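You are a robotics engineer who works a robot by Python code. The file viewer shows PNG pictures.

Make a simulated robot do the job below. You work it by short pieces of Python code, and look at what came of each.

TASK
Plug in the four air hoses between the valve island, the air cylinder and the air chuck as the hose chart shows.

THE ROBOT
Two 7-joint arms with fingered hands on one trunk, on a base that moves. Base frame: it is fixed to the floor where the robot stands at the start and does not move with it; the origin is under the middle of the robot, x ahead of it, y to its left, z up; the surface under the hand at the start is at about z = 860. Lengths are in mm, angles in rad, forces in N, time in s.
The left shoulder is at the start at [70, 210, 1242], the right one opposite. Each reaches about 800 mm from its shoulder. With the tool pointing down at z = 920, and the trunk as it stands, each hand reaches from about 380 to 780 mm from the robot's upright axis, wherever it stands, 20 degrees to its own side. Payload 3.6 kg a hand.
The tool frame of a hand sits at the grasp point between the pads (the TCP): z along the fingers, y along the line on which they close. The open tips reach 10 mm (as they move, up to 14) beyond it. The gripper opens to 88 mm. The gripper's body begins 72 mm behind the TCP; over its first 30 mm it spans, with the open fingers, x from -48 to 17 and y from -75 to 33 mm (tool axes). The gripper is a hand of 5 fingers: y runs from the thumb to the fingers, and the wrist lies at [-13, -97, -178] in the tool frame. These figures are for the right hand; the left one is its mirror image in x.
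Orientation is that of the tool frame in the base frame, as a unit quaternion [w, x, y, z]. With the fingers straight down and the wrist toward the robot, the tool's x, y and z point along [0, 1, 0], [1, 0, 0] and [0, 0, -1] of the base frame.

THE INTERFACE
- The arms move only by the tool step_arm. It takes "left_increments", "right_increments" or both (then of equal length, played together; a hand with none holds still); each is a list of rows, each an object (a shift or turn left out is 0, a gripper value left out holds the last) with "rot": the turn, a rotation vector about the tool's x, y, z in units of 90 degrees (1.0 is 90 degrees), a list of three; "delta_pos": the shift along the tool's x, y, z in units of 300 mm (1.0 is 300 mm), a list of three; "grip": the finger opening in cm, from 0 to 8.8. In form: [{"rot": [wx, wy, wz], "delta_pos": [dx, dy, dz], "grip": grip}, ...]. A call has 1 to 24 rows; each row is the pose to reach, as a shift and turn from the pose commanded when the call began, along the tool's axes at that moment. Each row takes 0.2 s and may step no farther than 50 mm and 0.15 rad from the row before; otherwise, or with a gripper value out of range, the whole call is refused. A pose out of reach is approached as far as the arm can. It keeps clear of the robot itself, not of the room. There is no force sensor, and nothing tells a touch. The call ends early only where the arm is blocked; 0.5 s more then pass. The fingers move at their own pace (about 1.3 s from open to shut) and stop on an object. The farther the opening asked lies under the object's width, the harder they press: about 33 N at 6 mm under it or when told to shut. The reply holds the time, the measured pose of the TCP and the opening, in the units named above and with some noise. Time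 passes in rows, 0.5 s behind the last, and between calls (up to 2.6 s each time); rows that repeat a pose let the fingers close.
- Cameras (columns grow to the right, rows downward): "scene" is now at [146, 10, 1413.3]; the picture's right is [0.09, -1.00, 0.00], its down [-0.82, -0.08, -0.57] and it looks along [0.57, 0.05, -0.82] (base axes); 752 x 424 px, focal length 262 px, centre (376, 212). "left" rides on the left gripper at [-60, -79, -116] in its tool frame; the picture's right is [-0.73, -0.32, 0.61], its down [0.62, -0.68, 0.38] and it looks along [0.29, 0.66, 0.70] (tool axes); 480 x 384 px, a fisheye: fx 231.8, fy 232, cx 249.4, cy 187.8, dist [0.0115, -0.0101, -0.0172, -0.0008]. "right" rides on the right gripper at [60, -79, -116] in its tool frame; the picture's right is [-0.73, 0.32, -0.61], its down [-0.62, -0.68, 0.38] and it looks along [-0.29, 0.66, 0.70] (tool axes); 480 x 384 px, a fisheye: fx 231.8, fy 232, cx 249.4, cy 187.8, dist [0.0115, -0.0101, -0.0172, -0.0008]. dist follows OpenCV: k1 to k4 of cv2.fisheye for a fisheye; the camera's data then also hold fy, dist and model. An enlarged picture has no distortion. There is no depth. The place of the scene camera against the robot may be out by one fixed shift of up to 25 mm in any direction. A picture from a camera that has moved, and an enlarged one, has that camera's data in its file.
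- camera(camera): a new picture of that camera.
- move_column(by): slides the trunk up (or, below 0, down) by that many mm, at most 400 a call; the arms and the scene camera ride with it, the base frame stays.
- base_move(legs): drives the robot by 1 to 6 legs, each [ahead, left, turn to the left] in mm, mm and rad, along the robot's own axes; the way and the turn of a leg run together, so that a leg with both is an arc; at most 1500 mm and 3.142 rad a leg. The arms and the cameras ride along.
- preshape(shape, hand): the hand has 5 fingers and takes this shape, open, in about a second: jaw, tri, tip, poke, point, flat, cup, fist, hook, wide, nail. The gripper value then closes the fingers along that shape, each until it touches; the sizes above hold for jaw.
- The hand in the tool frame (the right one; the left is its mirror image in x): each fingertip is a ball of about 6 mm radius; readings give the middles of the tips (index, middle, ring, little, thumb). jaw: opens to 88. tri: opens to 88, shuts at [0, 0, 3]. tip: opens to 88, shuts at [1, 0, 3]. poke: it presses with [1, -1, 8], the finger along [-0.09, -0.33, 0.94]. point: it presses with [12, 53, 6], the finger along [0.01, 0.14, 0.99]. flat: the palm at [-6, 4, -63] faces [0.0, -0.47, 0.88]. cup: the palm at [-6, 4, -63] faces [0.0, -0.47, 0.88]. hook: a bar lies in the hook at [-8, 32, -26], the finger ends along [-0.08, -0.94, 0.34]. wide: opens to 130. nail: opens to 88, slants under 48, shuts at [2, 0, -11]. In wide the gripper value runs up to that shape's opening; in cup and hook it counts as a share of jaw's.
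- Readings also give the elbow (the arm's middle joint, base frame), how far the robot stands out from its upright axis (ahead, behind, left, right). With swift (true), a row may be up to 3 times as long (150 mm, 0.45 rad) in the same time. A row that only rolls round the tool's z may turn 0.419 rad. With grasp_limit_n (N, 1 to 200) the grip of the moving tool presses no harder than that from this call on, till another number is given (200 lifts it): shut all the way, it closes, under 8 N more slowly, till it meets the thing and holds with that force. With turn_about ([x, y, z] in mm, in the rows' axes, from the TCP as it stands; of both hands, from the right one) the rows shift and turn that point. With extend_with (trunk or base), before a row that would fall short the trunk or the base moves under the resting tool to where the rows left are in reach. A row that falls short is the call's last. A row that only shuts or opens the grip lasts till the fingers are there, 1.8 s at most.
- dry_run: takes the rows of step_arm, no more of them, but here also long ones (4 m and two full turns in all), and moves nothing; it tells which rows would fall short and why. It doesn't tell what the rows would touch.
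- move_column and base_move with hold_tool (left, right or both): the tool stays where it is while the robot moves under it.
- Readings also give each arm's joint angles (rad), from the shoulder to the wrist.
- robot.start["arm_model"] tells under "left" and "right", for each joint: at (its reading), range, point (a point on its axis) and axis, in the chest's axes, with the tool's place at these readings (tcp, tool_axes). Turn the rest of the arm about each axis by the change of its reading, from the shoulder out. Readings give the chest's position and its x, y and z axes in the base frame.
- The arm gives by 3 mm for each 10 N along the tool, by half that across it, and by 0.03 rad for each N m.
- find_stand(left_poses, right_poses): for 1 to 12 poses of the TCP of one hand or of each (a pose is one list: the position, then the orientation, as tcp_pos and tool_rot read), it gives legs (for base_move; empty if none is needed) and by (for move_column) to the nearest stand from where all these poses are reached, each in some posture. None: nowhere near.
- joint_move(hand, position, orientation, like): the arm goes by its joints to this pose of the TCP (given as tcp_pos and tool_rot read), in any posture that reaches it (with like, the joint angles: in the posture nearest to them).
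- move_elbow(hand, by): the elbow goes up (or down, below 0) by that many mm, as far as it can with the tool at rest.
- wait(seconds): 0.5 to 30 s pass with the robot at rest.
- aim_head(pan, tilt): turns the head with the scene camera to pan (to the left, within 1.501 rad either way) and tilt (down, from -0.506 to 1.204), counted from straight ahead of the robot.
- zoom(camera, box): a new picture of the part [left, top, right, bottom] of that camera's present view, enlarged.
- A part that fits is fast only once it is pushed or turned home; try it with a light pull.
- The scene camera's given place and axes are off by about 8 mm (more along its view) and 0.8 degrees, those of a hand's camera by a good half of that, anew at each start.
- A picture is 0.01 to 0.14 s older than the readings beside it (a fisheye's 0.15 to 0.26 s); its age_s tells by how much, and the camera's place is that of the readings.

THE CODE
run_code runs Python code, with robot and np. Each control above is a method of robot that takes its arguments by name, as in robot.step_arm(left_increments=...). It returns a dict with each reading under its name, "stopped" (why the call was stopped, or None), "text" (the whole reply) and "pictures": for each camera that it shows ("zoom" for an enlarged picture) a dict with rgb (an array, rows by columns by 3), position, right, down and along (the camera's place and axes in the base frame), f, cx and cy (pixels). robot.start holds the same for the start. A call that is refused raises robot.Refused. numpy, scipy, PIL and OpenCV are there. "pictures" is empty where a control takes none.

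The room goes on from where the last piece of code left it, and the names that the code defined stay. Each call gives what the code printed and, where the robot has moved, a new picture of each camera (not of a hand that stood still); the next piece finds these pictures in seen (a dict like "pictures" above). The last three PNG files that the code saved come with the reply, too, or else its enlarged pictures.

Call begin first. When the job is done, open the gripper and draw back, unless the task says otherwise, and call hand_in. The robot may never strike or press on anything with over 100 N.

Request:
begin()

```text
The code runs in /workdir/runs/start0.
clock: 0.0
left_tcp_pos: [454.3, 344.9, 1164.7]
left_tool_rot: [-0.001, 0.707, 0.707, 0.0]
left_opening: 87.9
left_shape: jaw
left_fingertips: [[-4.3, 48.9, 1.5], [8.8, 49.8, 2.9], [22.9, 50.1, 0.2], [35.5, 47.7, -15.6], [0.4, -50.2, 0.8]]
left_joint angles: [1.211, 1.457, -0.827, 2.154, 1.344, -1.408, 0.674]
left_elbow: [128.2, 511.2, 1243.1]
right_tcp_pos: [564.9, -63.9, 1197.6]
right_tool_rot: [0.0, 0.707, 0.707, -0.002]
right_opening: 87.3
right_shape: jaw
right_fingertips: [[5.2, 49.1, 2.7], [-8.7, 50.3, 3.0], [-23.0, 49.8, 0.2], [-36.0, 48.3, -15.9], [-0.7, -49.9, 1.9]]
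right_joint angles: [1.944, 0.517, -1.63, 1.705, 1.307, -1.412, 1.216]
right_elbow: [330.9, -337.9, 1343.4]
trunk travel left (down, up): [-778.0, 162.0]
robot x, y, heading: [3.7, -2.1, -0.001]
stands out: [629.0, 267.0, 583.0, 398.0]
chest position: [3.4, 2.0, 1242.1]
chest axes: [[1.0, 0.0, -0.0026], [0.0, 1.0, -0.001], [0.0026, 0.001, 1.0]]
head pan, tilt: [0.093, 0.958]
at 0 s; pictures: scene, right, left
```

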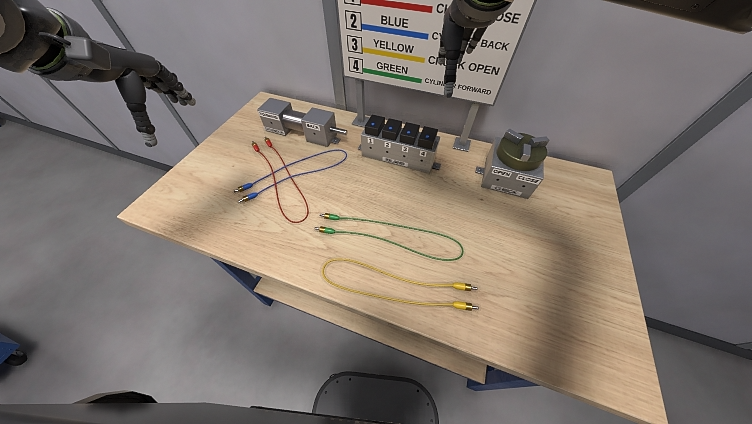

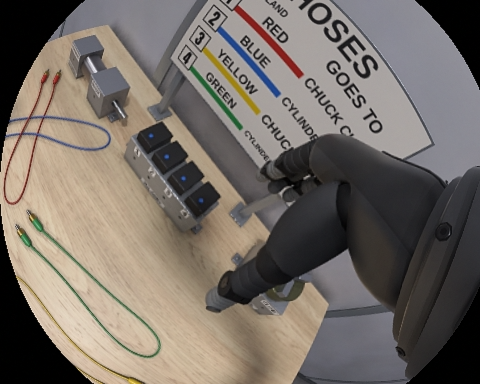

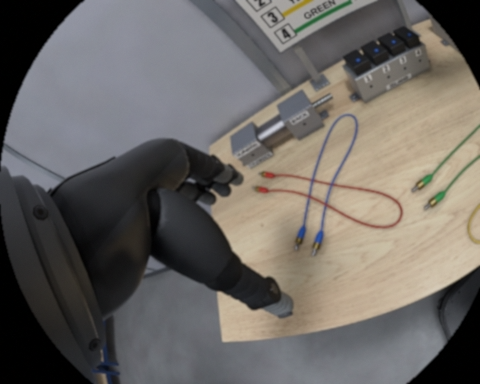

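```python
import numpy as np, cv2
from PIL import Image
s=robot.start
print(s.keys())
print(s['arm_model'])
for k,v in s['pictures'].items():
    print(k,{kk:vv for kk,vv in v.items() if kk!='rgb'})
z1=robot.zoom(camera='scene',box=[240,70,380,170])
z2=robot.zoom(camera='scene',box=[340,100,460,190])
z3=robot.zoom(camera='scene',box=[450,120,570,210])
print(z1['text'])
print({kk:vv for kk,vv in z1['pictures']['zoom'].items() if kk!='rgb'}, z1['pictures']['zoom']['rgb'].shape)
```

```text
dict_keys(['stopped', 'text', 'clock', 'left_tcp_pos', 'left_tool_rot', 'left_opening', 'left_shape', 'left_fingertips', 'left_joint angles', 'left_elbow', 'right_tcp_pos', 'right_tool_rot', 'right_opening', 'right_shape', 'right_fingertips', 'right_joint angles', 'right_elbow', 'trunk travel left (down, up)', 'robot x, y, heading', 'stands out', 'chest position', 'chest axes', 'head pan, tilt', 'pictures', 'arm_model'])
{'left': {'at': [1.21091, 1.457, -0.82729, 2.15321, 1.34478, -1.40848, 0.67387], 'range': [[-1.15192, 2.96706], [-0.40143, 2.56563], [-2.56563, 2.56563], [0.03491, 2.51327], [-2.86234, 2.86234], [-1.41372, 1.41372], [-3.00197, 3.00197]], 'point': [[66.8, 141.1, 0.5], [66.8, 209.0, 0.5], [76.6, 300.4, -3.0], [126.3, 511.4, -0.3], [209.9, 476.7, 36.2], [350.8, 354.6, 103.0], [384.1, 354.6, 59.2]], 'axis': [[0.0, -1.0, -0.001], [0.3497, -0.001, 0.9369], [-0.1064, -0.9936, 0.0387], [0.3727, -0.076, -0.9248], [-0.7113, 0.6166, -0.3373], [-0.4972, -0.7807, -0.3786], [-0.6052, -0.0006, 0.7961]], 'slides': [False, False, False, False, False, False, False], 'tcp': [448.4, 342.2, -74.4], 'tool_axes': [[0.0006, 1.0, 0.0012], [1.0, -0.0006, 0.0042], [0.0042, 0.0012, -1.0]]}, 'right': {'at': [1.94482, 0.51644, -1.63049, 1.70501, 1.30638, -1.41267, 1.21667], 'range': [[-1.15192, 2.96706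], [-0.40143, 2.56563], [-2.56563, 2.56563], [0.03491, 2.51327], [-2.86234, 2.86234], [-1.41372, 1.41372], [-3.00197, 3.00197]], 'point': [[66.8, -143.6, 0.2], [66.8, -211.6, 0.1], [141.2, -257.0, 29.5], [328.8, -337.9, 101.7], [388.3, -262.5, 119.2], [461.2, -79.1, 135.6], [494.5, -79.0, 91.8]], 'axis': [[0.0, -1.0, -0.001], [0.3678, 0.001, -0.9299], [0.8086, -0.4942, 0.3193], [-0.3397, 0.0509, 0.9392], [0.3679, 0.9262, 0.0829], [0.7468, -0.3473, 0.5672], [0.6051, 0.0008, -0.7962]], 'slides': [False, False, False, False, False, False, False], 'tcp': [558.8, -66.3, -41.8], 'tool_axes': [[0.0, 1.0, 0.001], [1.0, 0.0, 0.0041], [0.0041, 0.001, -1.0]]}}
scene {'position': array([ 146. ,   10. , 1413.3]), 'right': array([ 9.260e-02, -9.957e-01,  8.000e-04]), 'down': array([-0.8156, -0.0763, -0.5735]), 'along': array([ 0.5711,  0.0525, -0.8192]), 'f': 261.9, 'cx': 376.0, 'cy': 212.0, 'age_s': 0.032}
right {'position': array([ 486. ,   -3.7, 1313.8]), 'right': array([ 0.324 , -0.7253,  0.6073]), 'down': array([-0.6809, -0.6245, -0.3827]), 'along': array([ 0.6569, -0.2895, -0.6962]), 'f': 231.8, 'cx': 249.4, 'cy': 187.8, 'fy': 232.0, 'dist': array([ 0.0115, -0.0101, -0.0172, -0.0008]), 'model': 'fisheye', 'age_s': 0.177}
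left {'position': array([ 375.1,  285.4, 1281. ]), 'right': array([-0.3231, -0.7262, -0.6068]), 'down': array([-0.681 ,  0.6237, -0.3838]), 'along': array([ 0.6572,  0.2892, -0.6961]), 'f': 231.8, 'cx': 249.4, 'cy': 187.8, 'fy': 232.0, 'dist': array([ 0.0115, -0.0101, -0.0172, -0.0008]), 'model': 'fisheye', 'age_s': 0.237}
4.24 times; it has an f, cx and cy of its own
{'position': array([ 146. ,   10. , 1413.3]), 'right': array([ 9.260e-02, -9.957e-01,  8.000e-04]), 'down': array([-0.8156, -0.0763, -0.5735]), 'along': array([ 0.5711,  0.0525, -0.8192]), 'f': 1110.4, 'cx': 655.8, 'cy': 602.1, 'age_s': 0.032} (424, 752, 3)
at 0 s; pictures: 002_zoom.png, 003_zoom.png, 004_zoom.png
```

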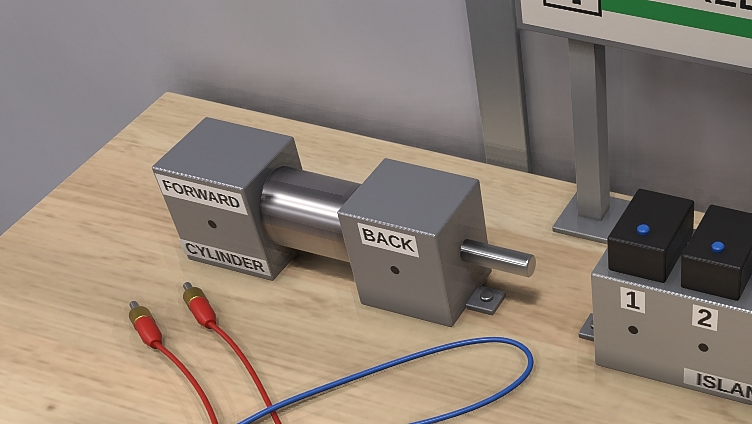

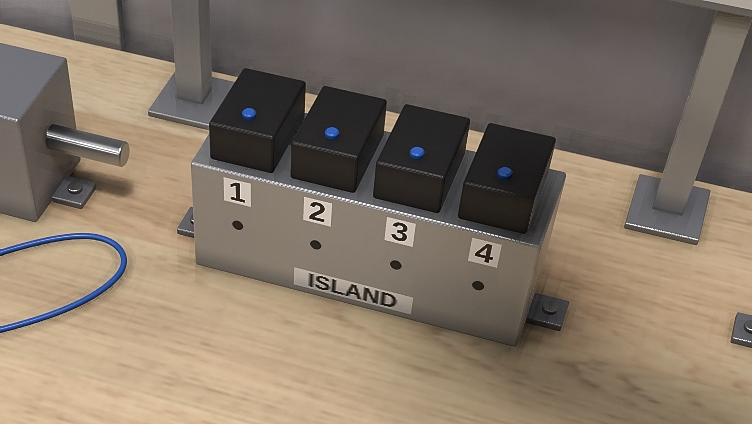

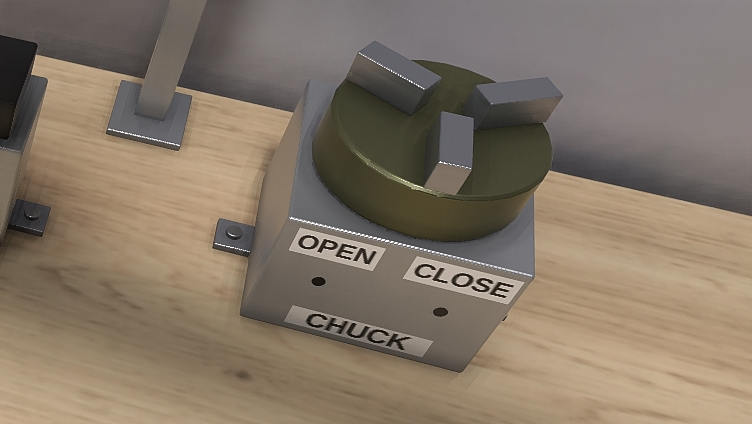

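```python
Z={}
Z['cyl']=z1['pictures']['zoom'];Z['isl']=z2['pictures']['zoom'];Z['chk']=z3['pictures']['zoom']
Z['yel']=robot.zoom(camera='scene',box=[410,265,510,325])['pictures']['zoom']
Z['grn']=robot.zoom(camera='scene',box=[290,195,390,255])['pictures']['zoom']
Z['blu']=robot.zoom(camera='scene',box=[205,130,345,230])['pictures']['zoom']
```

```text
at 0 s; pictures: 005_zoom.png, 006_zoom.png, 007_zoom.png
```

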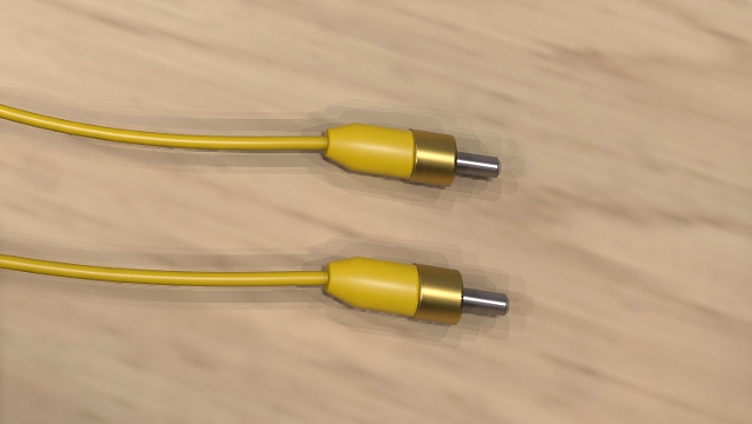

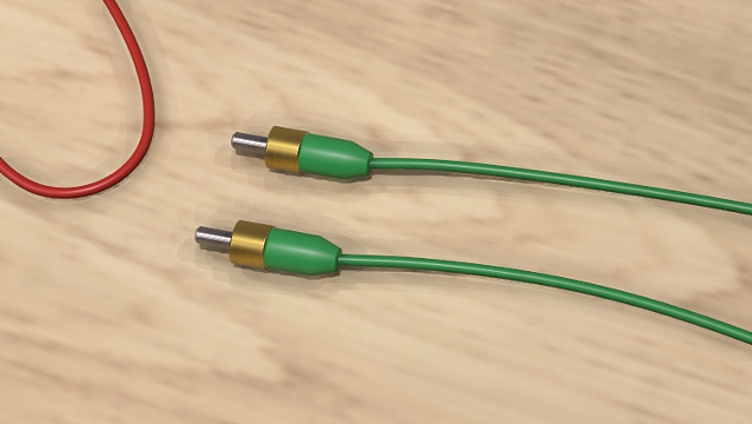

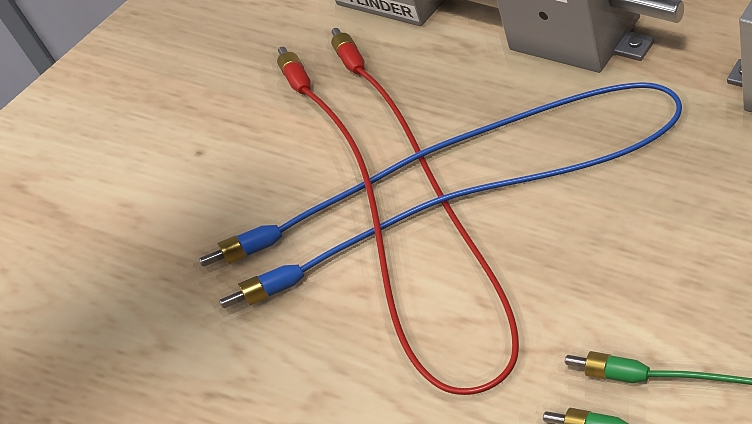

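```python
r=robot.aim_head(pan=0.0,tilt=0.45)
print(r['text'])
zz=robot.zoom(camera='scene',box=[250,30,560,260])
```

```text
clock: 1.3
left_tcp_pos: [454.7, 344.9, 1164.8]
left_tool_rot: [0.0, 0.707, 0.707, -0.001]
left_opening: 87.9
left_shape: jaw
left_fingertips: [[-4.3, 48.9, 1.5], [8.8, 49.8, 2.9], [22.9, 50.1, 0.2], [35.5, 47.7, -15.6], [0.4, -50.2, 0.8]]
left_joint angles: [1.211, 1.456, -0.827, 2.15, 1.346, -1.41, 0.672]
left_elbow: [131.1, 513.9, 1242.9]
right_tcp_pos: [565.4, -63.8, 1198.0]
right_tool_rot: [0.0, 0.707, 0.707, -0.002]
right_opening: 87.3
right_shape: jaw
right_fingertips: [[5.2, 49.1, 2.7], [-8.7, 50.3, 3.0], [-23.0, 49.8, 0.2], [-36.0, 48.3, -15.9], [-0.7, -49.9, 1.9]]
right_joint angles: [1.946, 0.515, -1.63, 1.702, 1.307, -1.414, 1.215]
right_elbow: [331.4, -337.5, 1344.3]
trunk travel left (down, up): [-778.0, 162.0]
robot x, y, heading: [3.7, -2.1, -0.001]
stands out: [629.0, 267.0, 582.0, 397.0]
chest position: [3.4, 2.0, 1242.1]
chest axes: [[1.0, 0.0, -0.0026], [0.0, 1.0, -0.001], [0.0026, 0.001, 1.0]]
head pan, tilt: [-0.002, 0.452]
at 1 s; pictures: scene, 009_zoom.png
```

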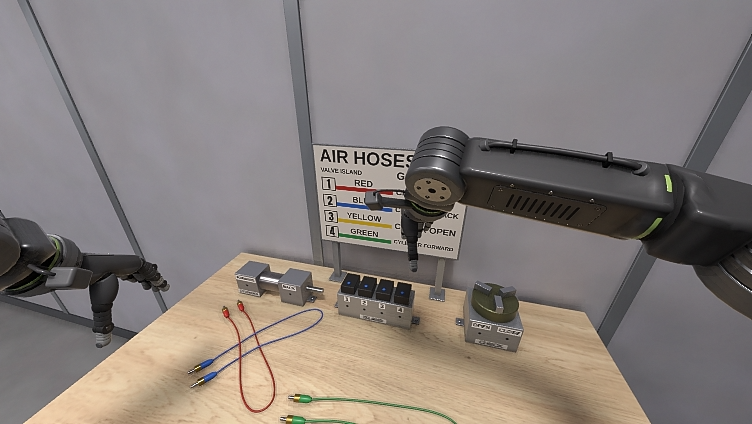

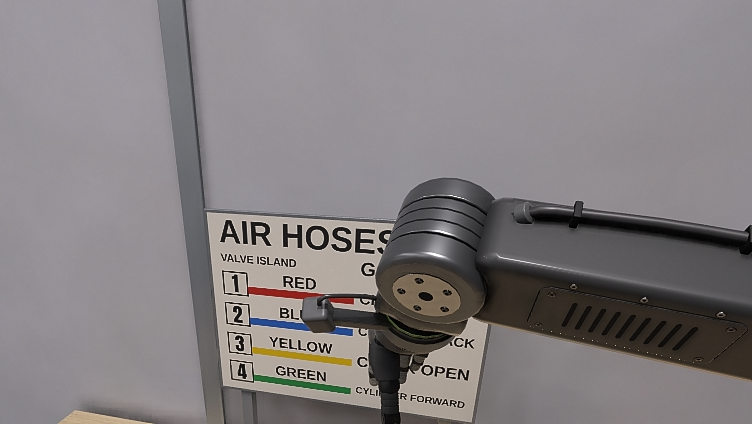

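```python
from scipy.spatial.transform import Rotation as Rot
np.set_printoptions(precision=3,suppress=True,linewidth=160)
def q2R(q): return Rot.from_quat([q[1],q[2],q[3],q[0]]).as_matrix()
def R2q(R):
    q=Rot.from_matrix(R).as_quat(); return [q[3],q[0],q[1],q[2]]
ST={'last':r}
def upd(r):
    ST['last']=r; return r
def meas(h,r=None):
    r=r or ST['last']
    return np.array(r[h+'_tcp_pos'],float),q2R(r[h+'_tool_rot'])
CMD={h:meas(h) for h in('left','right')}
def sync(h=None):
    for hh in ([h] if h else ['left','right']): CMD[hh]=meas(hh)
def row(h,p,R,grip=None):
    p0,R0=CMD[h]
    d={'delta_pos':(R0.T@(np.array(p)-p0)/300).tolist(),'rot':(Rot.from_matrix(R0.T@R).as_rotvec()/(np.pi/2)).tolist()}
    if grip is not None: d['grip']=float(grip)
    return d
def interp(p0,R0,p1,R1,step=30,rstep=0.12):
    rv=Rot.from_matrix(R0.T@R1).as_rotvec()
    n=int(max(1,np.ceil(np.linalg.norm(p1-p0)/step),np.ceil(np.linalg.norm(rv)/rstep)))
    return [(p0+(p1-p0)*i/n,R0@Rot.from_rotvec(rv*i/n).as_matrix()) for i in range(1,n+1)]
def play(h,poses,grip=None,**kw):
    r=None
    for i in range(0,len(poses),24):
        ch=poses[i:i+24]
        r=upd(robot.step_arm(**{h+'_increments':[row(h,p,R,grip) for p,R in ch]},**kw))
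        CMD[h]=(np.array(ch[-1][0],float),ch[-1][1])
        if r['stopped']:
            print('STOPPED',r['stopped']); sync(h); break
    return r
def goto(h,p=None,R=None,grip=None,step=30,rstep=0.12,verbose=True,**kw):
    p0,R0=CMD[h]
    p=p0 if p is None else np.array(p,float); R=R0 if R is None else R
    r=play(h,interp(p0,R0,p,R,step,rstep),grip,**kw)
    if verbose:
        pm,Rm=meas(h)
        print(h,'at',pm,'err',pm-p,'rot err',Rot.from_matrix(Rm@R.T).as_rotvec(),'open',r[h+'_opening'],'q',r[h+'_joint angles'],'t',r['clock'])
    return r
RD=np.array([[0,1,0],[1,0,0],[0,0,-1.]]).T
def Rz(a): return Rot.from_euler('z',a,degrees=True).as_matrix()
def ray(c,u,v):
    if c.get('model')=='fisheye':
        K=np.array([[c['f'],0,c['cx']],[0,c['fy'],c['cy']],[0,0,1.]])
        x,y=cv2.fisheye.undistortPoints(np.array([[[u,v]]],float),K,np.array(c['dist'],float))[0,0]
    else:
        x,y=(u-c['cx'])/c['f'],(v-c['cy'])/c['f']
    d=x*np.array(c['right'])+y*np.array(c['down'])+np.array(c['along'])
    return np.array(c['position'],float),d/np.linalg.norm(d)
def onz(c,u,v,z):
    o,d=ray(c,u,v); return o+d*(z-o[2])/d[2]
def proj(c,P):
    q=np.array(P,float)-c['position']
    x,y,z=q@c['right'],q@c['down'],q@c['along']
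    if c.get('model')=='fisheye':
        rr=np.hypot(x,y); th=np.arctan2(rr,z); k=c['dist']
        td=th*(1+k[0]*th**2+k[1]*th**4+k[2]*th**6+k[3]*th**8)
        return np.array([c['cx']+c['f']*td*x/rr,c['cy']+c['fy']*td*y/rr])
    return np.array([c['cx']+c['f']*x/z,c['cy']+c['f']*y/z])
def tri(rays):
    A=np.zeros((3,3));b=np.zeros(3)
    for o,d in rays:
        M=np.eye(3)-np.outer(d,d);A+=M;b+=M@o
    P=np.linalg.solve(A,b)
    return P,[float(np.linalg.norm(np.cross(P-o,d))) for o,d in rays]
sc=s['pictures']['scene']
for n,(u,v) in dict(tFL=(117,217),tBL=(261,92),tBR=(612,171),tFR=(668,424)).items(): print(n,onz(sc,u,v,860))
for n,(k,u,v) in dict(islL=('isl',196,263),islR=('isl',517,343),chL=('chk',240,315),chR=('chk',461,372),cyL=('cyl',187,257),cyR=('cyl',452,325)).items(): print(n,onz(Z[k],u,v,860))
for n,(k,u,v) in dict(y1t=('yel',500,167),y1b=('yel',326,143),y2t=('yel',508,304),y2b=('yel',328,277),g1t=('grn',232,143),g1b=('grn',372,163),g2t=('grn',196,237),g2b=('grn',340,260),b1t=('blu',201,261),b1b=('blu',281,231),b2t=('blu',221,303),b2b=('blu',302,270),r1t=('blu',281,48),r1b=('blu',305,90),r2t=('blu',334,29),r2b=('blu',359,70)).items(): print(n,onz(Z[k],u,v,867))
goto('right',[450,-345,1165])
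zz=robot.zoom(camera='scene',box=[290,130,490,270])
```

```text
tFL [454.935 699.656 860.   ]
tBL [1044.489  531.392  860.   ]
tBR [ 739.941 -622.335  860.   ]
tFR [ 152.1   -472.919  860.   ]
islL [734.855 107.629 860.   ]
islR [683.432 -96.511 860.   ]
chL [ 643.305 -236.207  860.   ]
chR [ 611.951 -355.347  860.   ]
cyL [823.699 438.445 860.   ]
cyR [765.908 218.062 860.   ]
y1t [ 349.953 -187.052  867.   ]
y1b [ 352.53  -135.761  867.   ]
y2t [ 309.704 -184.207  867.   ]
y2b [ 312.581 -133.364  867.   ]
g1t [503.653 185.761 867.   ]
g1b [499.83  134.504 867.   ]
g2t [463.87  189.667 867.   ]
g2b [459.411 138.534 867.   ]
b1t [558.078 432.562 867.   ]
b1b [587.172 391.087 867.   ]
b2t [526.849 406.782 867.   ]
b2b [556.929 366.17  867.   ]
r1t [760.353 455.602 867.   ]
r1b [717.998 422.109 867.   ]
r2t [784.922 423.751 867.   ]
r2b [742.278 390.413 867.   ]
right at [ 447.7 -348.  1165.1] err [-2.3 -3.   0.1] rot err [0. 0. 0.] open 87.6 q [2.33, 1.504, -1.997, 2.168, 1.396, -1.309, 0.684] t 4.9
at 5 s; pictures: scene, right, 012_zoom.png
```

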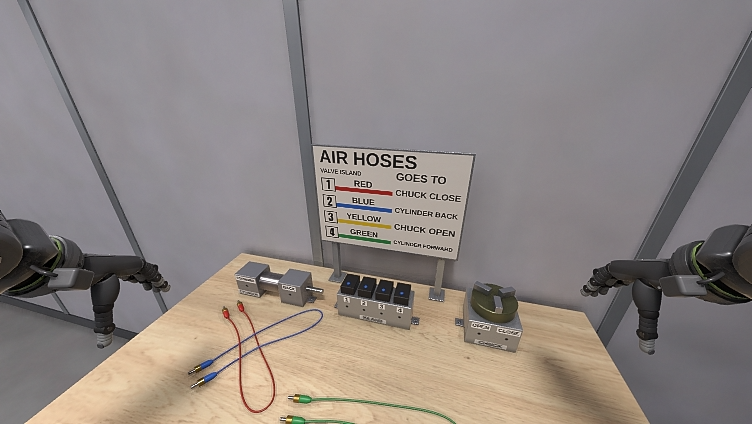

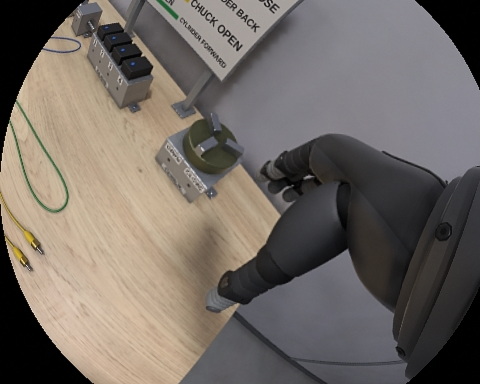

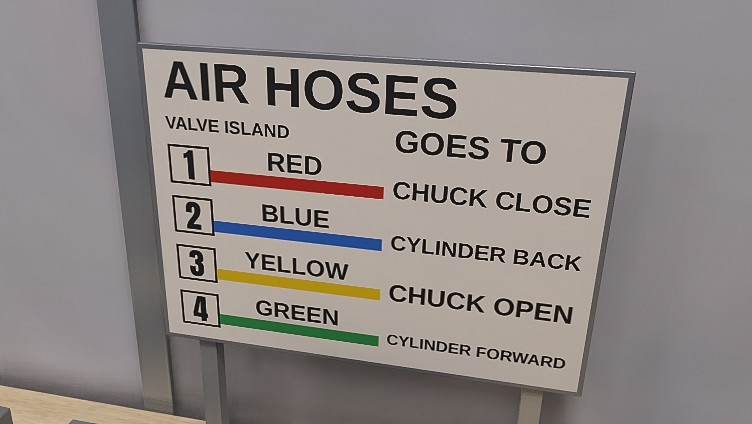

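```python
import time
def grip(h,g,n=1,**kw):
    r=upd(robot.step_arm(**{h+'_increments':[{'grip':g}]*n},**kw)); return r
ims=[]
for sh in ['tri','tip','jaw']:
    r=upd(robot.preshape(shape=sh,hand='right')); print(sh,r['right_opening'],r['right_fingertips'])
    for g in [3.0,1.6]:
        r=grip('right',g); print(sh,g,r['right_opening'],r['right_fingertips'])
    a=robot.zoom(camera='scene',box=[560,215,700,365])['pictures']['zoom']['rgb']
    b=robot.camera(camera='right')['pictures']['right']['rgb']
    ims.append(np.hstack([a,np.pad(b,((0,40),(0,0),(0,0)))]))
Image.fromarray(np.vstack(ims)).save('shapes.png')
print(r['clock'])
```

```text
tri 86.1 [[6.3, 49.2, 2.0], [-6.9, 49.7, 2.9], [-21.0, -6.0, -40.3], [-32.0, -8.3, -46.9], [-0.7, -49.9, 1.9]]
tri 3.0 28.5 [[6.9, 20.4, 4.2], [-7.3, 20.6, 2.8], [-21.5, -6.6, -46.8], [-29.6, -6.5, -51.6], [0.1, -21.7, 2.4]]
tri 1.6 14.0 [[8.1, 14.2, 3.2], [-6.7, 13.4, 3.0], [-21.5, -6.6, -46.8], [-31.2, -7.2, -52.1], [0.3, -12.6, 2.3]]
tip 77.6 [[1.0, 49.0, 2.1], [-8.2, -2.0, -37.1], [-21.5, -6.6, -46.8], [-31.2, -7.2, -52.1], [-0.2, -49.7, 0.7]]
tip 3.0 31.1 [[0.5, 20.1, 3.9], [-7.2, -2.9, -39.2], [-20.7, -6.2, -46.4], [-29.8, -6.6, -52.6], [0.3, -22.4, 1.6]]
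tip 1.6 13.6 [[0.8, 10.7, 2.4], [-6.9, -3.3, -39.6], [-21.1, -6.9, -46.9], [-29.3, -6.4, -53.1], [-0.3, -11.5, 1.5]]
jaw 79.0 [[2.5, 48.9, 1.9], [-9.9, 45.4, 3.9], [-23.1, 42.8, 1.8], [-36.0, 40.5, -11.6], [0.0, -49.0, 1.2]]
jaw 3.0 29.7 [[5.3, 20.1, 2.8], [-8.4, 21.0, 2.4], [-22.6, 22.3, 0.0], [-36.4, 23.0, -10.4], [-0.3, -19.8, 2.0]]
jaw 1.6 16.5 [[4.8, 14.0, 3.7], [-8.9, 13.6, 3.4], [-23.1, 13.1, -0.2], [-36.3, 17.3, -10.5], [0.2, -14.1, 1.9]]
17.5
at 18 s; pictures: scene, right, shapes.png
```

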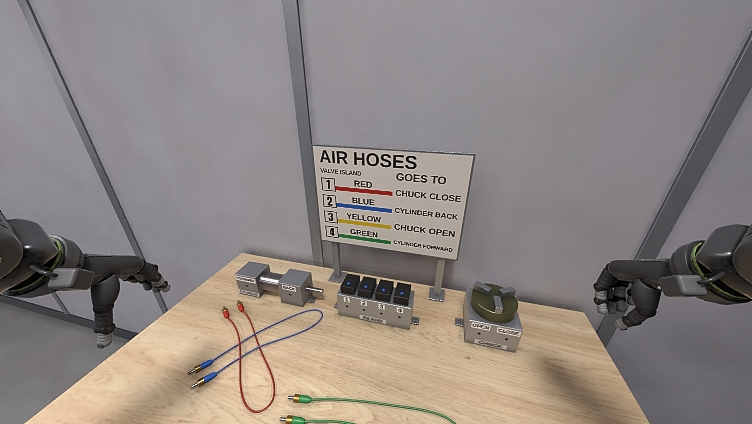

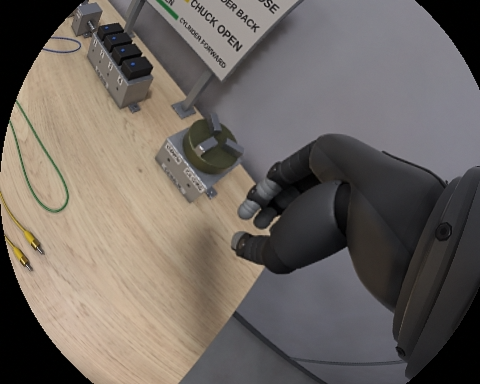

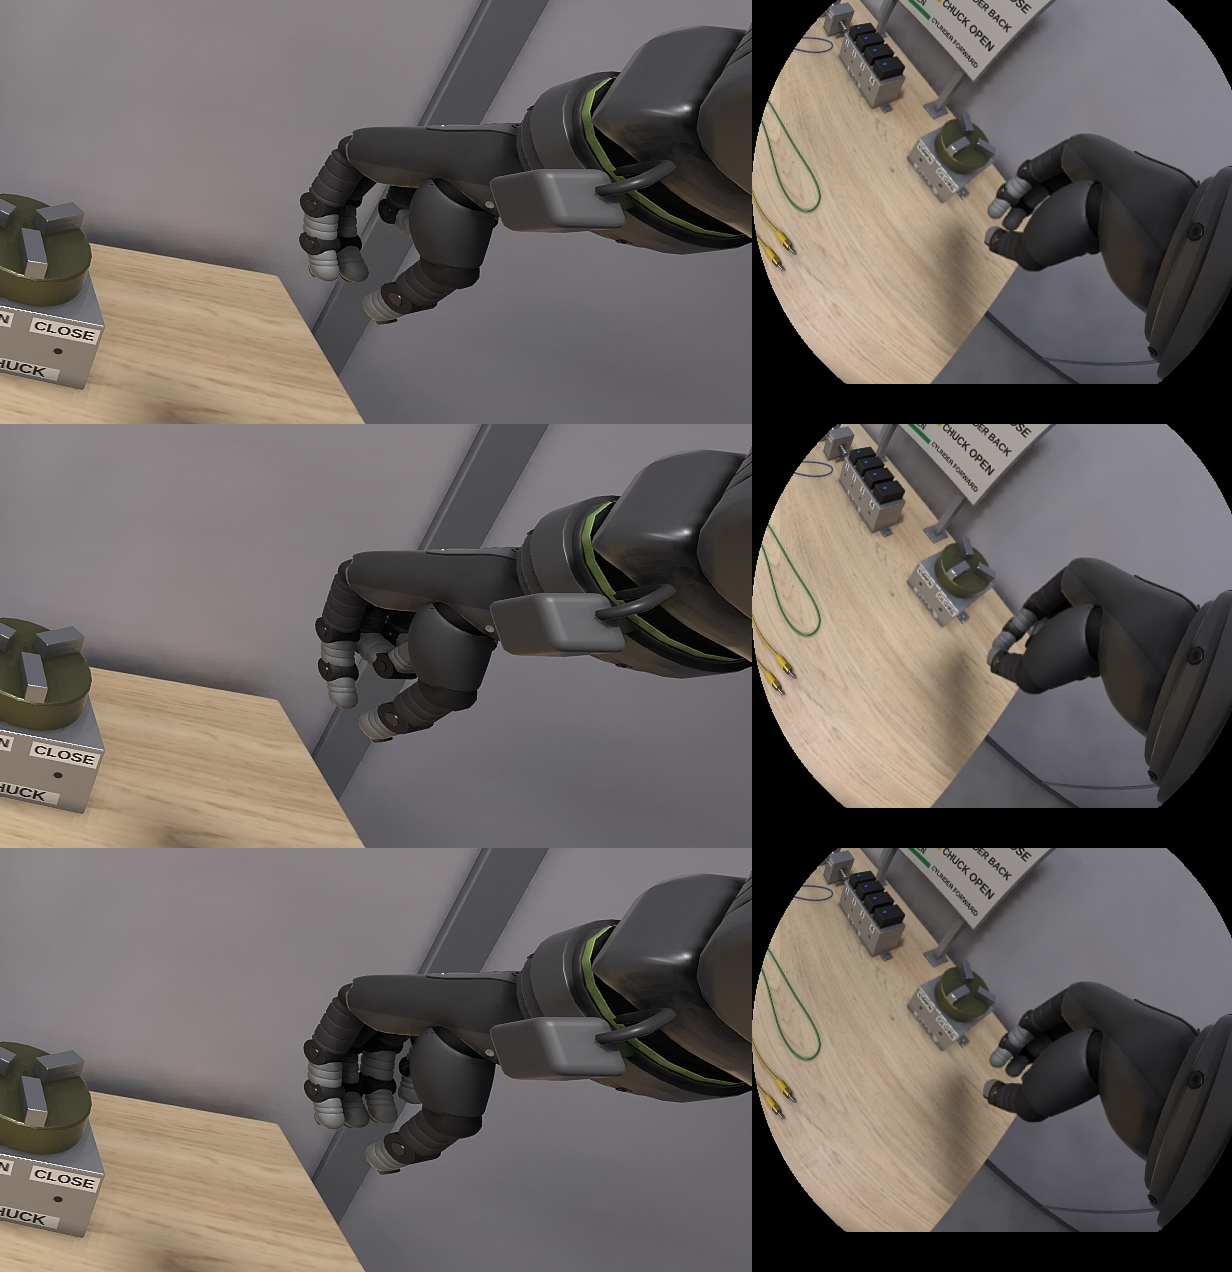

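```python
from scipy.optimize import least_squares
AM=s['arm_model']
def fk(h,q):
    m=AM[h]; R=np.eye(3); t=np.zeros(3); pts=[]
    for i in range(7):
        a=np.array(m['axis'][i]);a=a/np.linalg.norm(a);p=np.array(m['point'][i])
        pts.append(R@p+t)
        Ri=Rot.from_rotvec(a*(q[i]-m['at'][i])).as_matrix()
        t=R@(p-Ri@p)+t; R=R@Ri
    return R@np.array(m['tcp'])+t,R@np.array(m['tool_axes']).T,pts
def chest(r=None):
    r=r or ST['last']; return np.array(r['chest position']),np.array(r['chest axes']).T
for h in('left','right'):
    c,Rc=chest(); p,R,_=fk(h,ST['last'][h+'_joint angles']); print(h,c+Rc@p,meas(h)[0],Rot.from_matrix((Rc@R)@meas(h)[1].T).as_rotvec())
def ik(h,p,R,q0=None,w=0.02):
    rg=np.array(AM[h]['range']); mid=rg.mean(1); half=(rg[:,1]-rg[:,0])/2
    if q0 is None: q0=np.array(AM['left']['at']) if h=='left' else np.array([2.33,1.504,-1.997,2.168,1.396,-1.309,0.684])
    def f(q):
        pp,RR,_=fk(h,q)
        return np.r_[(pp-p)/100,Rot.from_matrix(RR@R.T).as_rotvec(),w*((q-mid)/half)**4]
    o=least_squares(f,np.clip(q0,rg[:,0]+1e-3,rg[:,1]-1e-3),bounds=(rg[:,0],rg[:,1]),max_nfev=80)
    e=f(o.x); return o.x,np.linalg.norm(e[:3])*100,np.linalg.norm(e[3:6]),np.min(np.minimum(o.x-rg[:,0],rg[:,1]-o.x))
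def Rgrasp(h,yaw,pitch,side):
    # plug points along yaw (deg); side=+1: plug points to the index side
    f=Rz(yaw)@np.array([1.,0,0]); up=np.array([0,0,1.]); t=np.radians(pitch)
    z=f*np.sin(t)-up*np.cos(t); xf=f*np.cos(t)+up*np.sin(t)
    x=xf*side*(1 if h=='right' else -1)
    return np.array([x,np.cross(z,x),z]).T
for side in(1,-1):
  for pitch in(0,20):
    for dz in(0,150):
      print('side',side,'pitch',pitch,'dz',dz)
      for y in(-500,-350,-200,-50,100):
        q,ep,er,mg=ik('right',np.array([640,y,895-1242-dz]),Rgrasp('right',0,pitch,side))
        print('  ',y,q,round(ep,1),round(er,3),round(mg,2),fk('right',q)[2][3])
```

```text
left [ 451.98   341.766 1166.214] [ 455.6  344.1 1165.8] [-0.002 -0.001  0.   ]
right [ 444.524 -348.874 1166.709] [ 447.7 -348.1 1165.2] [ 0.002 -0.004  0.001]
side 1 pitch 0 dz 0
   -500 [ 1.276  0.418 -1.679  0.202  1.045 -1.127  1.596] 3.7 0.065 0.17 [ 345.544 -309.646  -87.049]
   -350 [ 1.452  0.321 -2.198  0.624  1.425 -1.327  2.022] 0.0 0.001 0.09 [ 361.274 -285.911  -51.577]
   -200 [ 1.448 -0.03  -2.41   0.473  1.702 -1.414  2.137] 0.1 0.003 0.0 [ 367.984 -182.941  -57.982]
   -50 [ 1.351 -0.348 -2.46   0.206  1.772 -1.414  2.193] 7.8 0.158 0.0 [337.369 -89.697 -82.588]
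   100 [ 1.25  -0.401 -1.574  0.366  0.861 -1.35   2.394] 25.1 0.463 0.0 [324.07  -64.892 -84.724]
side 1 pitch 0 dz 150
   -500 [ 1.009  0.409 -1.857  0.196  1.07  -0.655  1.911] 30.1 0.313 0.16 [ 310.444 -307.743 -162.058]
   -350 [ 1.036  0.18  -1.77   0.198  0.986 -0.94   2.001] 13.9 0.2 0.16 [ 328.238 -238.165 -160.665]
   -200 [ 1.029 -0.048 -1.665  0.197  0.842 -1.08   2.156] 14.3 0.226 0.16 [ 327.097 -167.769 -158.725]
   -50 [ 1.022 -0.249 -1.749  0.196  0.878 -1.046  2.327] 25.5 0.388 0.15 [ 312.066 -108.062 -154.904]
   100 [ 0.97  -0.401 -1.549  0.203  0.628 -0.903  2.46 ] 51.1 0.648 0.0 [ 291.085  -64.83  -151.745]
side 1 pitch 20 dz 0
   -500 [ 1.251  0.768 -1.651  0.871  0.797 -1.084  2.144] 0.0 0.0 0.33 [ 294.784 -403.715  -77.505]
   -350 [ 1.468  0.579 -2.065  1.139  0.97  -1.247  2.557] 0.0 0.001 0.17 [ 334.718 -358.087  -40.773]
   -200 [ 1.552  0.198 -2.28   1.069  1.243 -1.305  2.76 ] 0.0 0.001 0.11 [ 371.49  -250.298  -23.89 ]
   -50 [ 1.394 -0.256 -2.255  0.528  1.37  -1.414  2.634] 0.0 0.002 0.0 [ 350.227 -112.053  -68.207]
   100 [ 1.194 -0.401 -1.573  0.444  0.627 -1.358  2.628] 17.1 0.313 0.0 [318.954 -64.877 -98.878]
side 1 pitch 20 dz 150
   -500 [ 0.965  0.419 -1.804  0.197  0.909 -0.535  2.199] 18.6 0.137 0.16 [ 303.201 -310.395 -170.939]
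   -350 [ 0.943  0.173 -1.248  0.22   0.348 -0.907  2.256] 1.0 0.013 0.19 [ 320.969 -237.138 -172.079]
   -200 [ 0.959 -0.071 -1.441  0.204  0.425 -1.049  2.445] 3.4 0.05 0.17 [ 318.201 -160.948 -170.581]
   -50 [ 0.959 -0.27  -1.632  0.197  0.539 -1.014  2.6  ] 16.6 0.235 0.13 [ 301.76  -101.509 -165.956]
   100 [ 0.925 -0.401 -1.562  0.228  0.415 -0.866  2.699] 44.3 0.52 0.0 [ 283.788  -64.815 -161.986]
side -1 pitch 0 dz 0
   -500 [ 1.27   0.648 -1.606  0.196  2.277 -1.146 -2.179] 25.5 0.478 0.16 [ 316.928 -373.563  -78.076]
   -350 [ 1.286  0.462 -1.622  0.2    2.302 -1.297 -1.987] 10.5 0.21 0.12 [ 342.485 -322.23   -81.539]
   -200 [ 1.273  0.239 -1.463  0.21   2.13  -1.314 -1.77 ] 2.9 0.06 0.1 [ 359.366 -256.062  -85.538]
   -50 [ 1.266 -0.007 -1.404  0.21   2.011 -1.181 -1.562] 2.6 0.05 0.18 [ 360.815 -180.708  -86.537]
   100 [ 1.249 -0.253 -1.455  0.199  1.962 -0.893 -1.374] 11.0 0.19 0.15 [ 342.911 -106.768  -87.53 ]
side -1 pitch 0 dz 150
   -500 [ 0.996  0.569 -1.578  0.196  2.398 -0.72  -2.328] 49.3 0.672 0.16 [ 297.058 -352.105 -148.701]
   -350 [ 1.033  0.402 -1.674  0.196  2.452 -0.85  -2.159] 27.3 0.433 0.16 [ 317.78  -304.891 -152.24 ]
   -200 [ 1.033  0.201 -1.567  0.198  2.286 -0.86  -1.963] 18.4 0.297 0.16 [ 330.322 -244.026 -156.124]
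   -50 [ 1.025 -0.025 -1.59   0.198  2.225 -0.712 -1.774] 20.2 0.294 0.16 [ 328.383 -174.749 -158.384]
   100 [ 0.981 -0.25  -1.55   0.195  2.064 -0.443 -1.595] 39.5 0.418 0.15 [ 308.602 -107.496 -159.886]
side -1 pitch 20 dz 0
   -500 [ 1.207  0.686 -1.442  0.197  2.336 -1.117 -2.413] 16.2 0.294 0.16 [ 307.28  -383.344  -86.962]
   -350 [ 1.189  0.547 -1.225  0.314  2.087 -1.259 -2.168] 0.2 0.005 0.15 [ 326.991 -347.605  -93.222]
   -200 [ 1.101  0.592 -1.244  0.942  1.863 -0.957 -1.631] 0.0 0.0 0.46 [ 311.926 -359.701 -113.406]
   -50 [ 1.119  0.337 -1.292  0.966  1.632 -0.842 -1.303] 0.0 0.0 0.57 [ 339.289 -286.55  -122.518]
   100 [ 1.188 -0.124 -1.357  0.517  1.632 -0.769 -1.287] 0.0 0.001 0.28 [ 348.34  -145.213 -105.882]
side -1 pitch 20 dz 150
   -500 [ 1.01   0.57  -2.144  0.194  0.115  0.66   0.436] 41.4 0.517 0.16 [ 288.633 -356.391 -157.149]
   -350 [ 1.019  0.419 -1.962  0.196 -0.156  0.793  0.632] 17.3 0.255 0.16 [ 309.325 -311.539 -161.439]
   -200 [ 1.016  0.219 -1.765  0.2   -0.456  0.79   0.843] 6.6 0.099 0.16 [ 324.006 -250.223 -164.988]
   -50 [ 1.017 -0.022 -1.81   0.201 -0.547  0.611  1.052] 7.2 0.092 0.17 [ 323.809 -176.518 -166.08 ]
   100 [ 0.943 -0.261 -1.496  0.196  2.046 -0.328 -1.826] 28.8 0.227 0.14 [ 302.273 -104.143 -166.951]
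at 18 s; pictures: none, as the robot has not moved
```

```python
for z in (0,150,250,350):
    print(z,[ (Rz(14.5)@onz(sc,u,v,z)).round() for u,v in[(253,290),(486,385),(266,305),(470,390)]],onz(sc,376,372,z))
for side,pitch in((1,0),(1,15),(1,30),(-1,15),(-1,30)):
  for dz in(-120,-50,30):
    print('side',side,'pitch',pitch,'dz',dz)
    for x in (500,575,650):
      out=[]
      for y in(-500,-400,-300,-200,-100,0):
        q,ep,er,mg=ik('right',np.array([x,y,895-1242-dz]),Rgrasp('right',0,pitch,side))
        out.append('%5.2f'%mg if ep<0.5 and er<0.005 else '  -- ')
      print('   x',x,' '.join(out))
```

```text
0 [array([354., 835.,   0.]), array([ 343., -408.,    0.]), array([310., 723.,   0.]), array([ 300., -343.,    0.])] [234.012  17.114   0.   ]
150 [array([332., 751., 150.]), array([ 321., -360.,  150.]), array([292., 651., 150.]), array([ 283., -302.,  150.])] [224.671  16.359 150.   ]
250 [array([316., 696., 250.]), array([ 307., -328.,  250.]), array([280., 604., 250.]), array([ 271., -274.,  250.])] [218.443  15.855 250.   ]
350 [array([301., 640., 350.]), array([ 293., -296.,  350.]), array([267., 556., 350.]), array([ 260., -247.,  350.])] [212.216  15.352 350.   ]
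side 1 pitch 0 dz -120
   x 500  0.00   --   0.00  0.00  0.02   -- 
   x 575  0.07  0.05  0.01  0.00   --    -- 
   x 650   --   0.02  0.00   --    --    -- 
side 1 pitch 0 dz -50
   x 500  0.06  0.05  0.01  0.01  0.04  0.00
   x 575  0.13  0.09  0.07  0.05  0.00   -- 
   x 650   --   0.07  0.02   --    --    -- 
side 1 pitch 0 dz 30
   x 500  0.15  0.10  0.10  0.07  0.07  0.00
   x 575  0.21  0.14  0.10  0.07  0.00   -- 
   x 650   --    --    --    --    --    -- 
side 1 pitch 15 dz -120
   x 500  0.01  0.01  0.00   --    --   0.00
   x 575  0.12  0.08  0.08  0.05  0.06  0.00
   x 650  0.20  0.13  0.10  0.07  0.00   -- 
side 1 pitch 15 dz -50
   x 500  0.09  0.03  0.02   --    --    -- 
   x 575  0.18  0.11  0.10  0.10  0.09  0.00
   x 650  0.27  0.17  0.13  0.09  0.01   -- 
side 1 pitch 15 dz 30
   x 500  0.19  0.07  0.00   --    --    -- 
   x 575  0.27  0.15  0.11  0.10  0.07  0.00
   x 650  0.40  0.24  0.16  0.11   --    -- 
side 1 pitch 30 dz -120
   x 500  0.07  0.00   --    --    --    -- 
   x 575  0.16  0.05  0.00   --    --    -- 
   x 650  0.25  0.15  0.10  0.08  0.07  0.00
side 1 pitch 30 dz -50
   x 500  0.16  0.00   --    --    --    -- 
   x 575  0.22  0.07   --    --    --    -- 
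   x 650  0.31  0.17  0.10  0.05  0.04  0.00
side 1 pitch 30 dz 30
   x 500  0.20  0.00   --    --    --    -- 
   x 575  0.27  0.10  0.00   --    --    -- 
   x 650  0.39  0.21  0.12  0.08  0.06   -- 
side -1 pitch 15 dz -120
   x 500  0.02  0.23  0.38  0.49  0.55  0.57
   x 575   --   0.14  0.31  0.42  0.49  0.53
   x 650   --    --   0.15  0.31  0.39  0.43
side -1 pitch 15 dz -50
   x 500  0.08  0.30  0.45  0.55  0.60  0.60
   x 575   --   0.18  0.36  0.47  0.54  0.58
   x 650   --    --   0.17  0.34  0.43  0.48
side -1 pitch 15 dz 30
   x 500  0.07  0.33  0.50  0.61  0.65  0.64
   x 575   --   0.17  0.39  0.51  0.59  0.62
   x 650   --    --    --   0.34  0.45  0.40
side -1 pitch 30 dz -120
   x 500  0.20  0.40  0.56  0.51  0.47  0.54
   x 575  0.09  0.33  0.49  0.59  0.63  0.63
   x 650   --   0.19  0.39  0.51  0.59  0.62
side -1 pitch 30 dz -50
   x 500  0.23  0.46  0.62  0.59  0.55  0.62
   x 575  0.08  0.36  0.55  0.65  0.69  0.67
   x 650   --   0.18  0.42  0.55  0.64  0.67
side -1 pitch 30 dz 30
   x 500  0.23  0.53  0.70  0.75  0.71  0.71
   x 575   --   0.50  0.62  0.81  0.76  0.74
   x 650   --    --   0.54  0.62  0.72  0.63
at 18 s; pictures: none, as the robot has not moved
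```

```python
def base(legs,**kw):
    r=upd(robot.base_move(legs=legs,**kw)); sync()
    print('base',r['robot x, y, heading'],r['stopped'],'chest',r['chest position'],'t',r['clock']); return r
def column(by,**kw):
    r=upd(robot.move_column(by=by,**kw)); sync()
    print('column',r['chest position'],r['stopped']); return r
def head(pan,tilt): return upd(robot.aim_head(pan=pan,tilt=tilt))
upd(robot.preshape(shape='tip',hand='right')); upd(robot.preshape(shape='tip',hand='left'))
base([[0,0,np.radians(-14.5)],[0,130,0]])
r=head(0,0.85); print(r['text'])
```

```text
base [30.2, 126.6, -0.262] None chest [34.7, 123.4, 1243.4] t 22.7
clock: 24.3
left_tcp_pos: [561.0, 339.7, 1166.0]
left_tool_rot: [-0.001, 0.794, 0.608, 0.0]
left_opening: 86.2
left_shape: tip
left_fingertips: [[0.0, 48.3, 2.1], [7.0, -3.0, -39.4], [20.7, -5.7, -46.3], [30.9, -7.1, -50.7], [0.4, -50.2, 0.8]]
left_joint angles: [1.208, 1.456, -0.829, 2.152, 1.342, -1.405, 0.674]
left_elbow: [290.9, 588.6, 1241.2]
right_tcp_pos: [375.7, -327.1, 1164.6]
right_tool_rot: [-0.001, 0.794, 0.608, -0.002]
right_opening: 78.2
right_shape: tip
right_fingertips: [[0.2, 49.6, 1.6], [-7.7, -2.9, -40.1], [-21.1, -5.5, -46.4], [-31.3, -5.9, -51.4], [0.2, -49.9, 0.6]]
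right_joint angles: [2.33, 1.504, -1.997, 2.168, 1.396, -1.309, 0.684]
right_elbow: [8.2, -401.4, 1269.8]
trunk travel left (down, up): [-780.0, 160.0]
robot x, y, heading: [30.2, 126.6, -0.262]
stands out: [510.0, 267.0, 581.0, 581.0]
chest position: [36.9, 124.3, 1244.0]
chest axes: [[0.966, -0.2584, -0.0017], [0.2584, 0.966, 0.0], [0.0017, -0.0005, 1.0]]
head pan, tilt: [-0.002, 0.848]
at 25 s; pictures: scene, right, left
```

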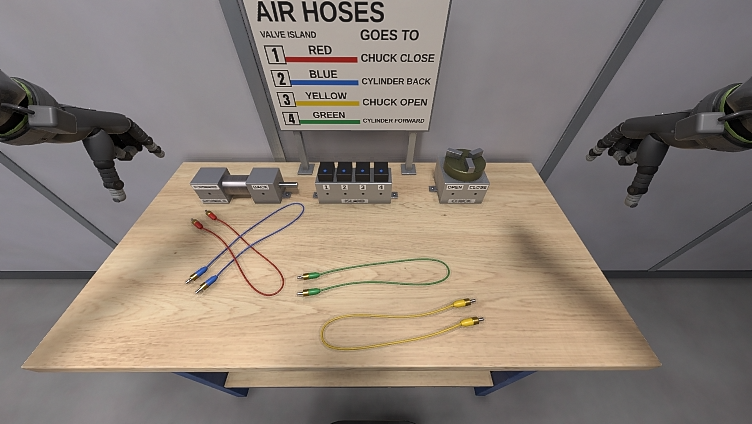

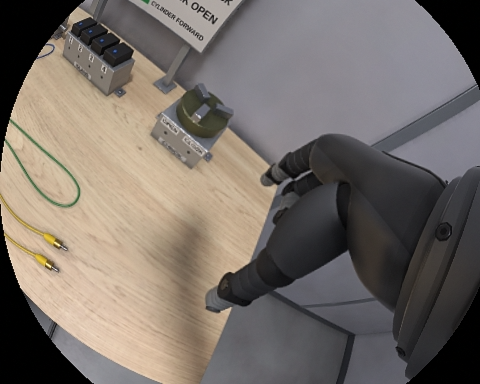

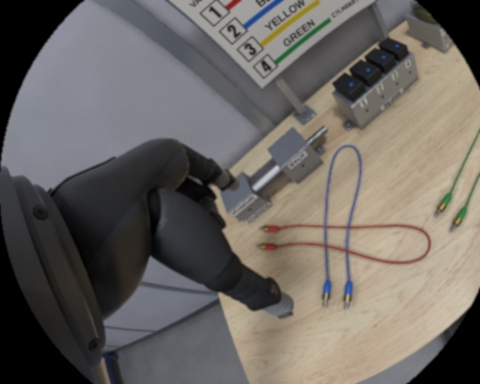

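```python
PSI=-14.6
def T2B(p): return Rz(PSI)@np.array(p,float)
def B2T(p): return Rz(-PSI)@np.array(p,float)
def onu(c,u,v,U):
    o,d=ray(c,u,v); n=T2B([1,0,0]); return o+d*(U-o@n)/(d@n)
H={}
for n,(k,u,v) in dict(i1=('isl',237.5,225.5),i2=('isl',315.5,245),i3=('isl',395.5,265),i4=('isl',478,285.5),op=('chk',318.5,281.5),cl=('chk',440.5,312),fw=('cyl',212.5,224.5),bk=('cyl',395,270)).items():
    H[n]=onu(Z[k],u,v,685); print(n,B2T(H[n]))
def pic(cam): return robot.camera(camera=cam)['pictures'][cam]
def zoomat(cam,P,half=None,c=None):
    c=c or pic(cam)
    u,v=proj(c,P); Hh,W=c['rgb'].shape[:2]
    hw=half or W/12; hh=hw*Hh/W
    u=np.clip(u,hw,W-hw); v=np.clip(v,hh,Hh-hh)
    r=robot.zoom(camera=cam,box=[int(round(u-hw)),int(round(v-hh)),int(round(u+hw)),int(round(v+hh))])
    z=r['pictures']['zoom']; z['cam']=cam; return z
def mosaic(ims,cols=2,name='m.png'):
    ims=[i['rgb'] if isinstance(i,dict) else i for i in ims]
    hh=max(i.shape[0] for i in ims); ww=max(i.shape[1] for i in ims)
    rows=int(np.ceil(len(ims)/cols)); M=np.zeros((rows*hh,cols*ww,3),np.uint8)
    for k,i in enumerate(ims): M[k//cols*hh:k//cols*hh+i.shape[0],k%cols*ww:k%cols*ww+i.shape[1]]=i
    Image.fromarray(M).save(name)
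def mark(c,pts,col=(255,0,255),rad=4):
    im=np.ascontiguousarray(c['rgb'].copy())
    for P in pts:
        u,v=proj(c,P)
        if abs(u)<1e4 and abs(v)<1e4: cv2.circle(im,(int(round(u*8)),int(round(v*8))),rad*8,col,1,cv2.LINE_AA,3)
    return im
a=zoomat('right',(H['op']+H['cl'])/2); print({k:v for k,v in a.items() if k!='rgb'},a['rgb'].shape)
b=zoomat('right',(H['i2']+H['i3'])/2); c=zoomat('left',(H['i2']+H['i3'])/2); d=zoomat('left',H['bk'])
e=zoomat('scene',(H['i2']+H['i3'])/2); f=zoomat('scene',(H['op']+H['cl'])/2)
mosaic([mark(x,H.values()) for x in (a,b,c,d,e,f)])
```

```text
i1 [685.    260.543 899.011]
i2 [685.    210.039 898.862]
i3 [685.    159.567 898.713]
i4 [685.    108.886 898.66 ]
op [685.    -96.929 897.667]
cl [ 685.    -161.909  897.481]
fw [685.    592.575 900.57 ]
bk [685.    441.79  900.221]
{'position': array([ 314.6, -248.6, 1282.2]), 'right': array([ 0.127, -0.784,  0.607]), 'down': array([-0.82 , -0.427, -0.38 ]), 'along': array([ 0.558, -0.45 , -0.698]), 'f': 1176.1, 'cx': 650.7, 'cy': 487.3, 'age_s': 0.174, 'cam': 'right'} (480, 480, 3)
at 33 s; pictures: m.png
```

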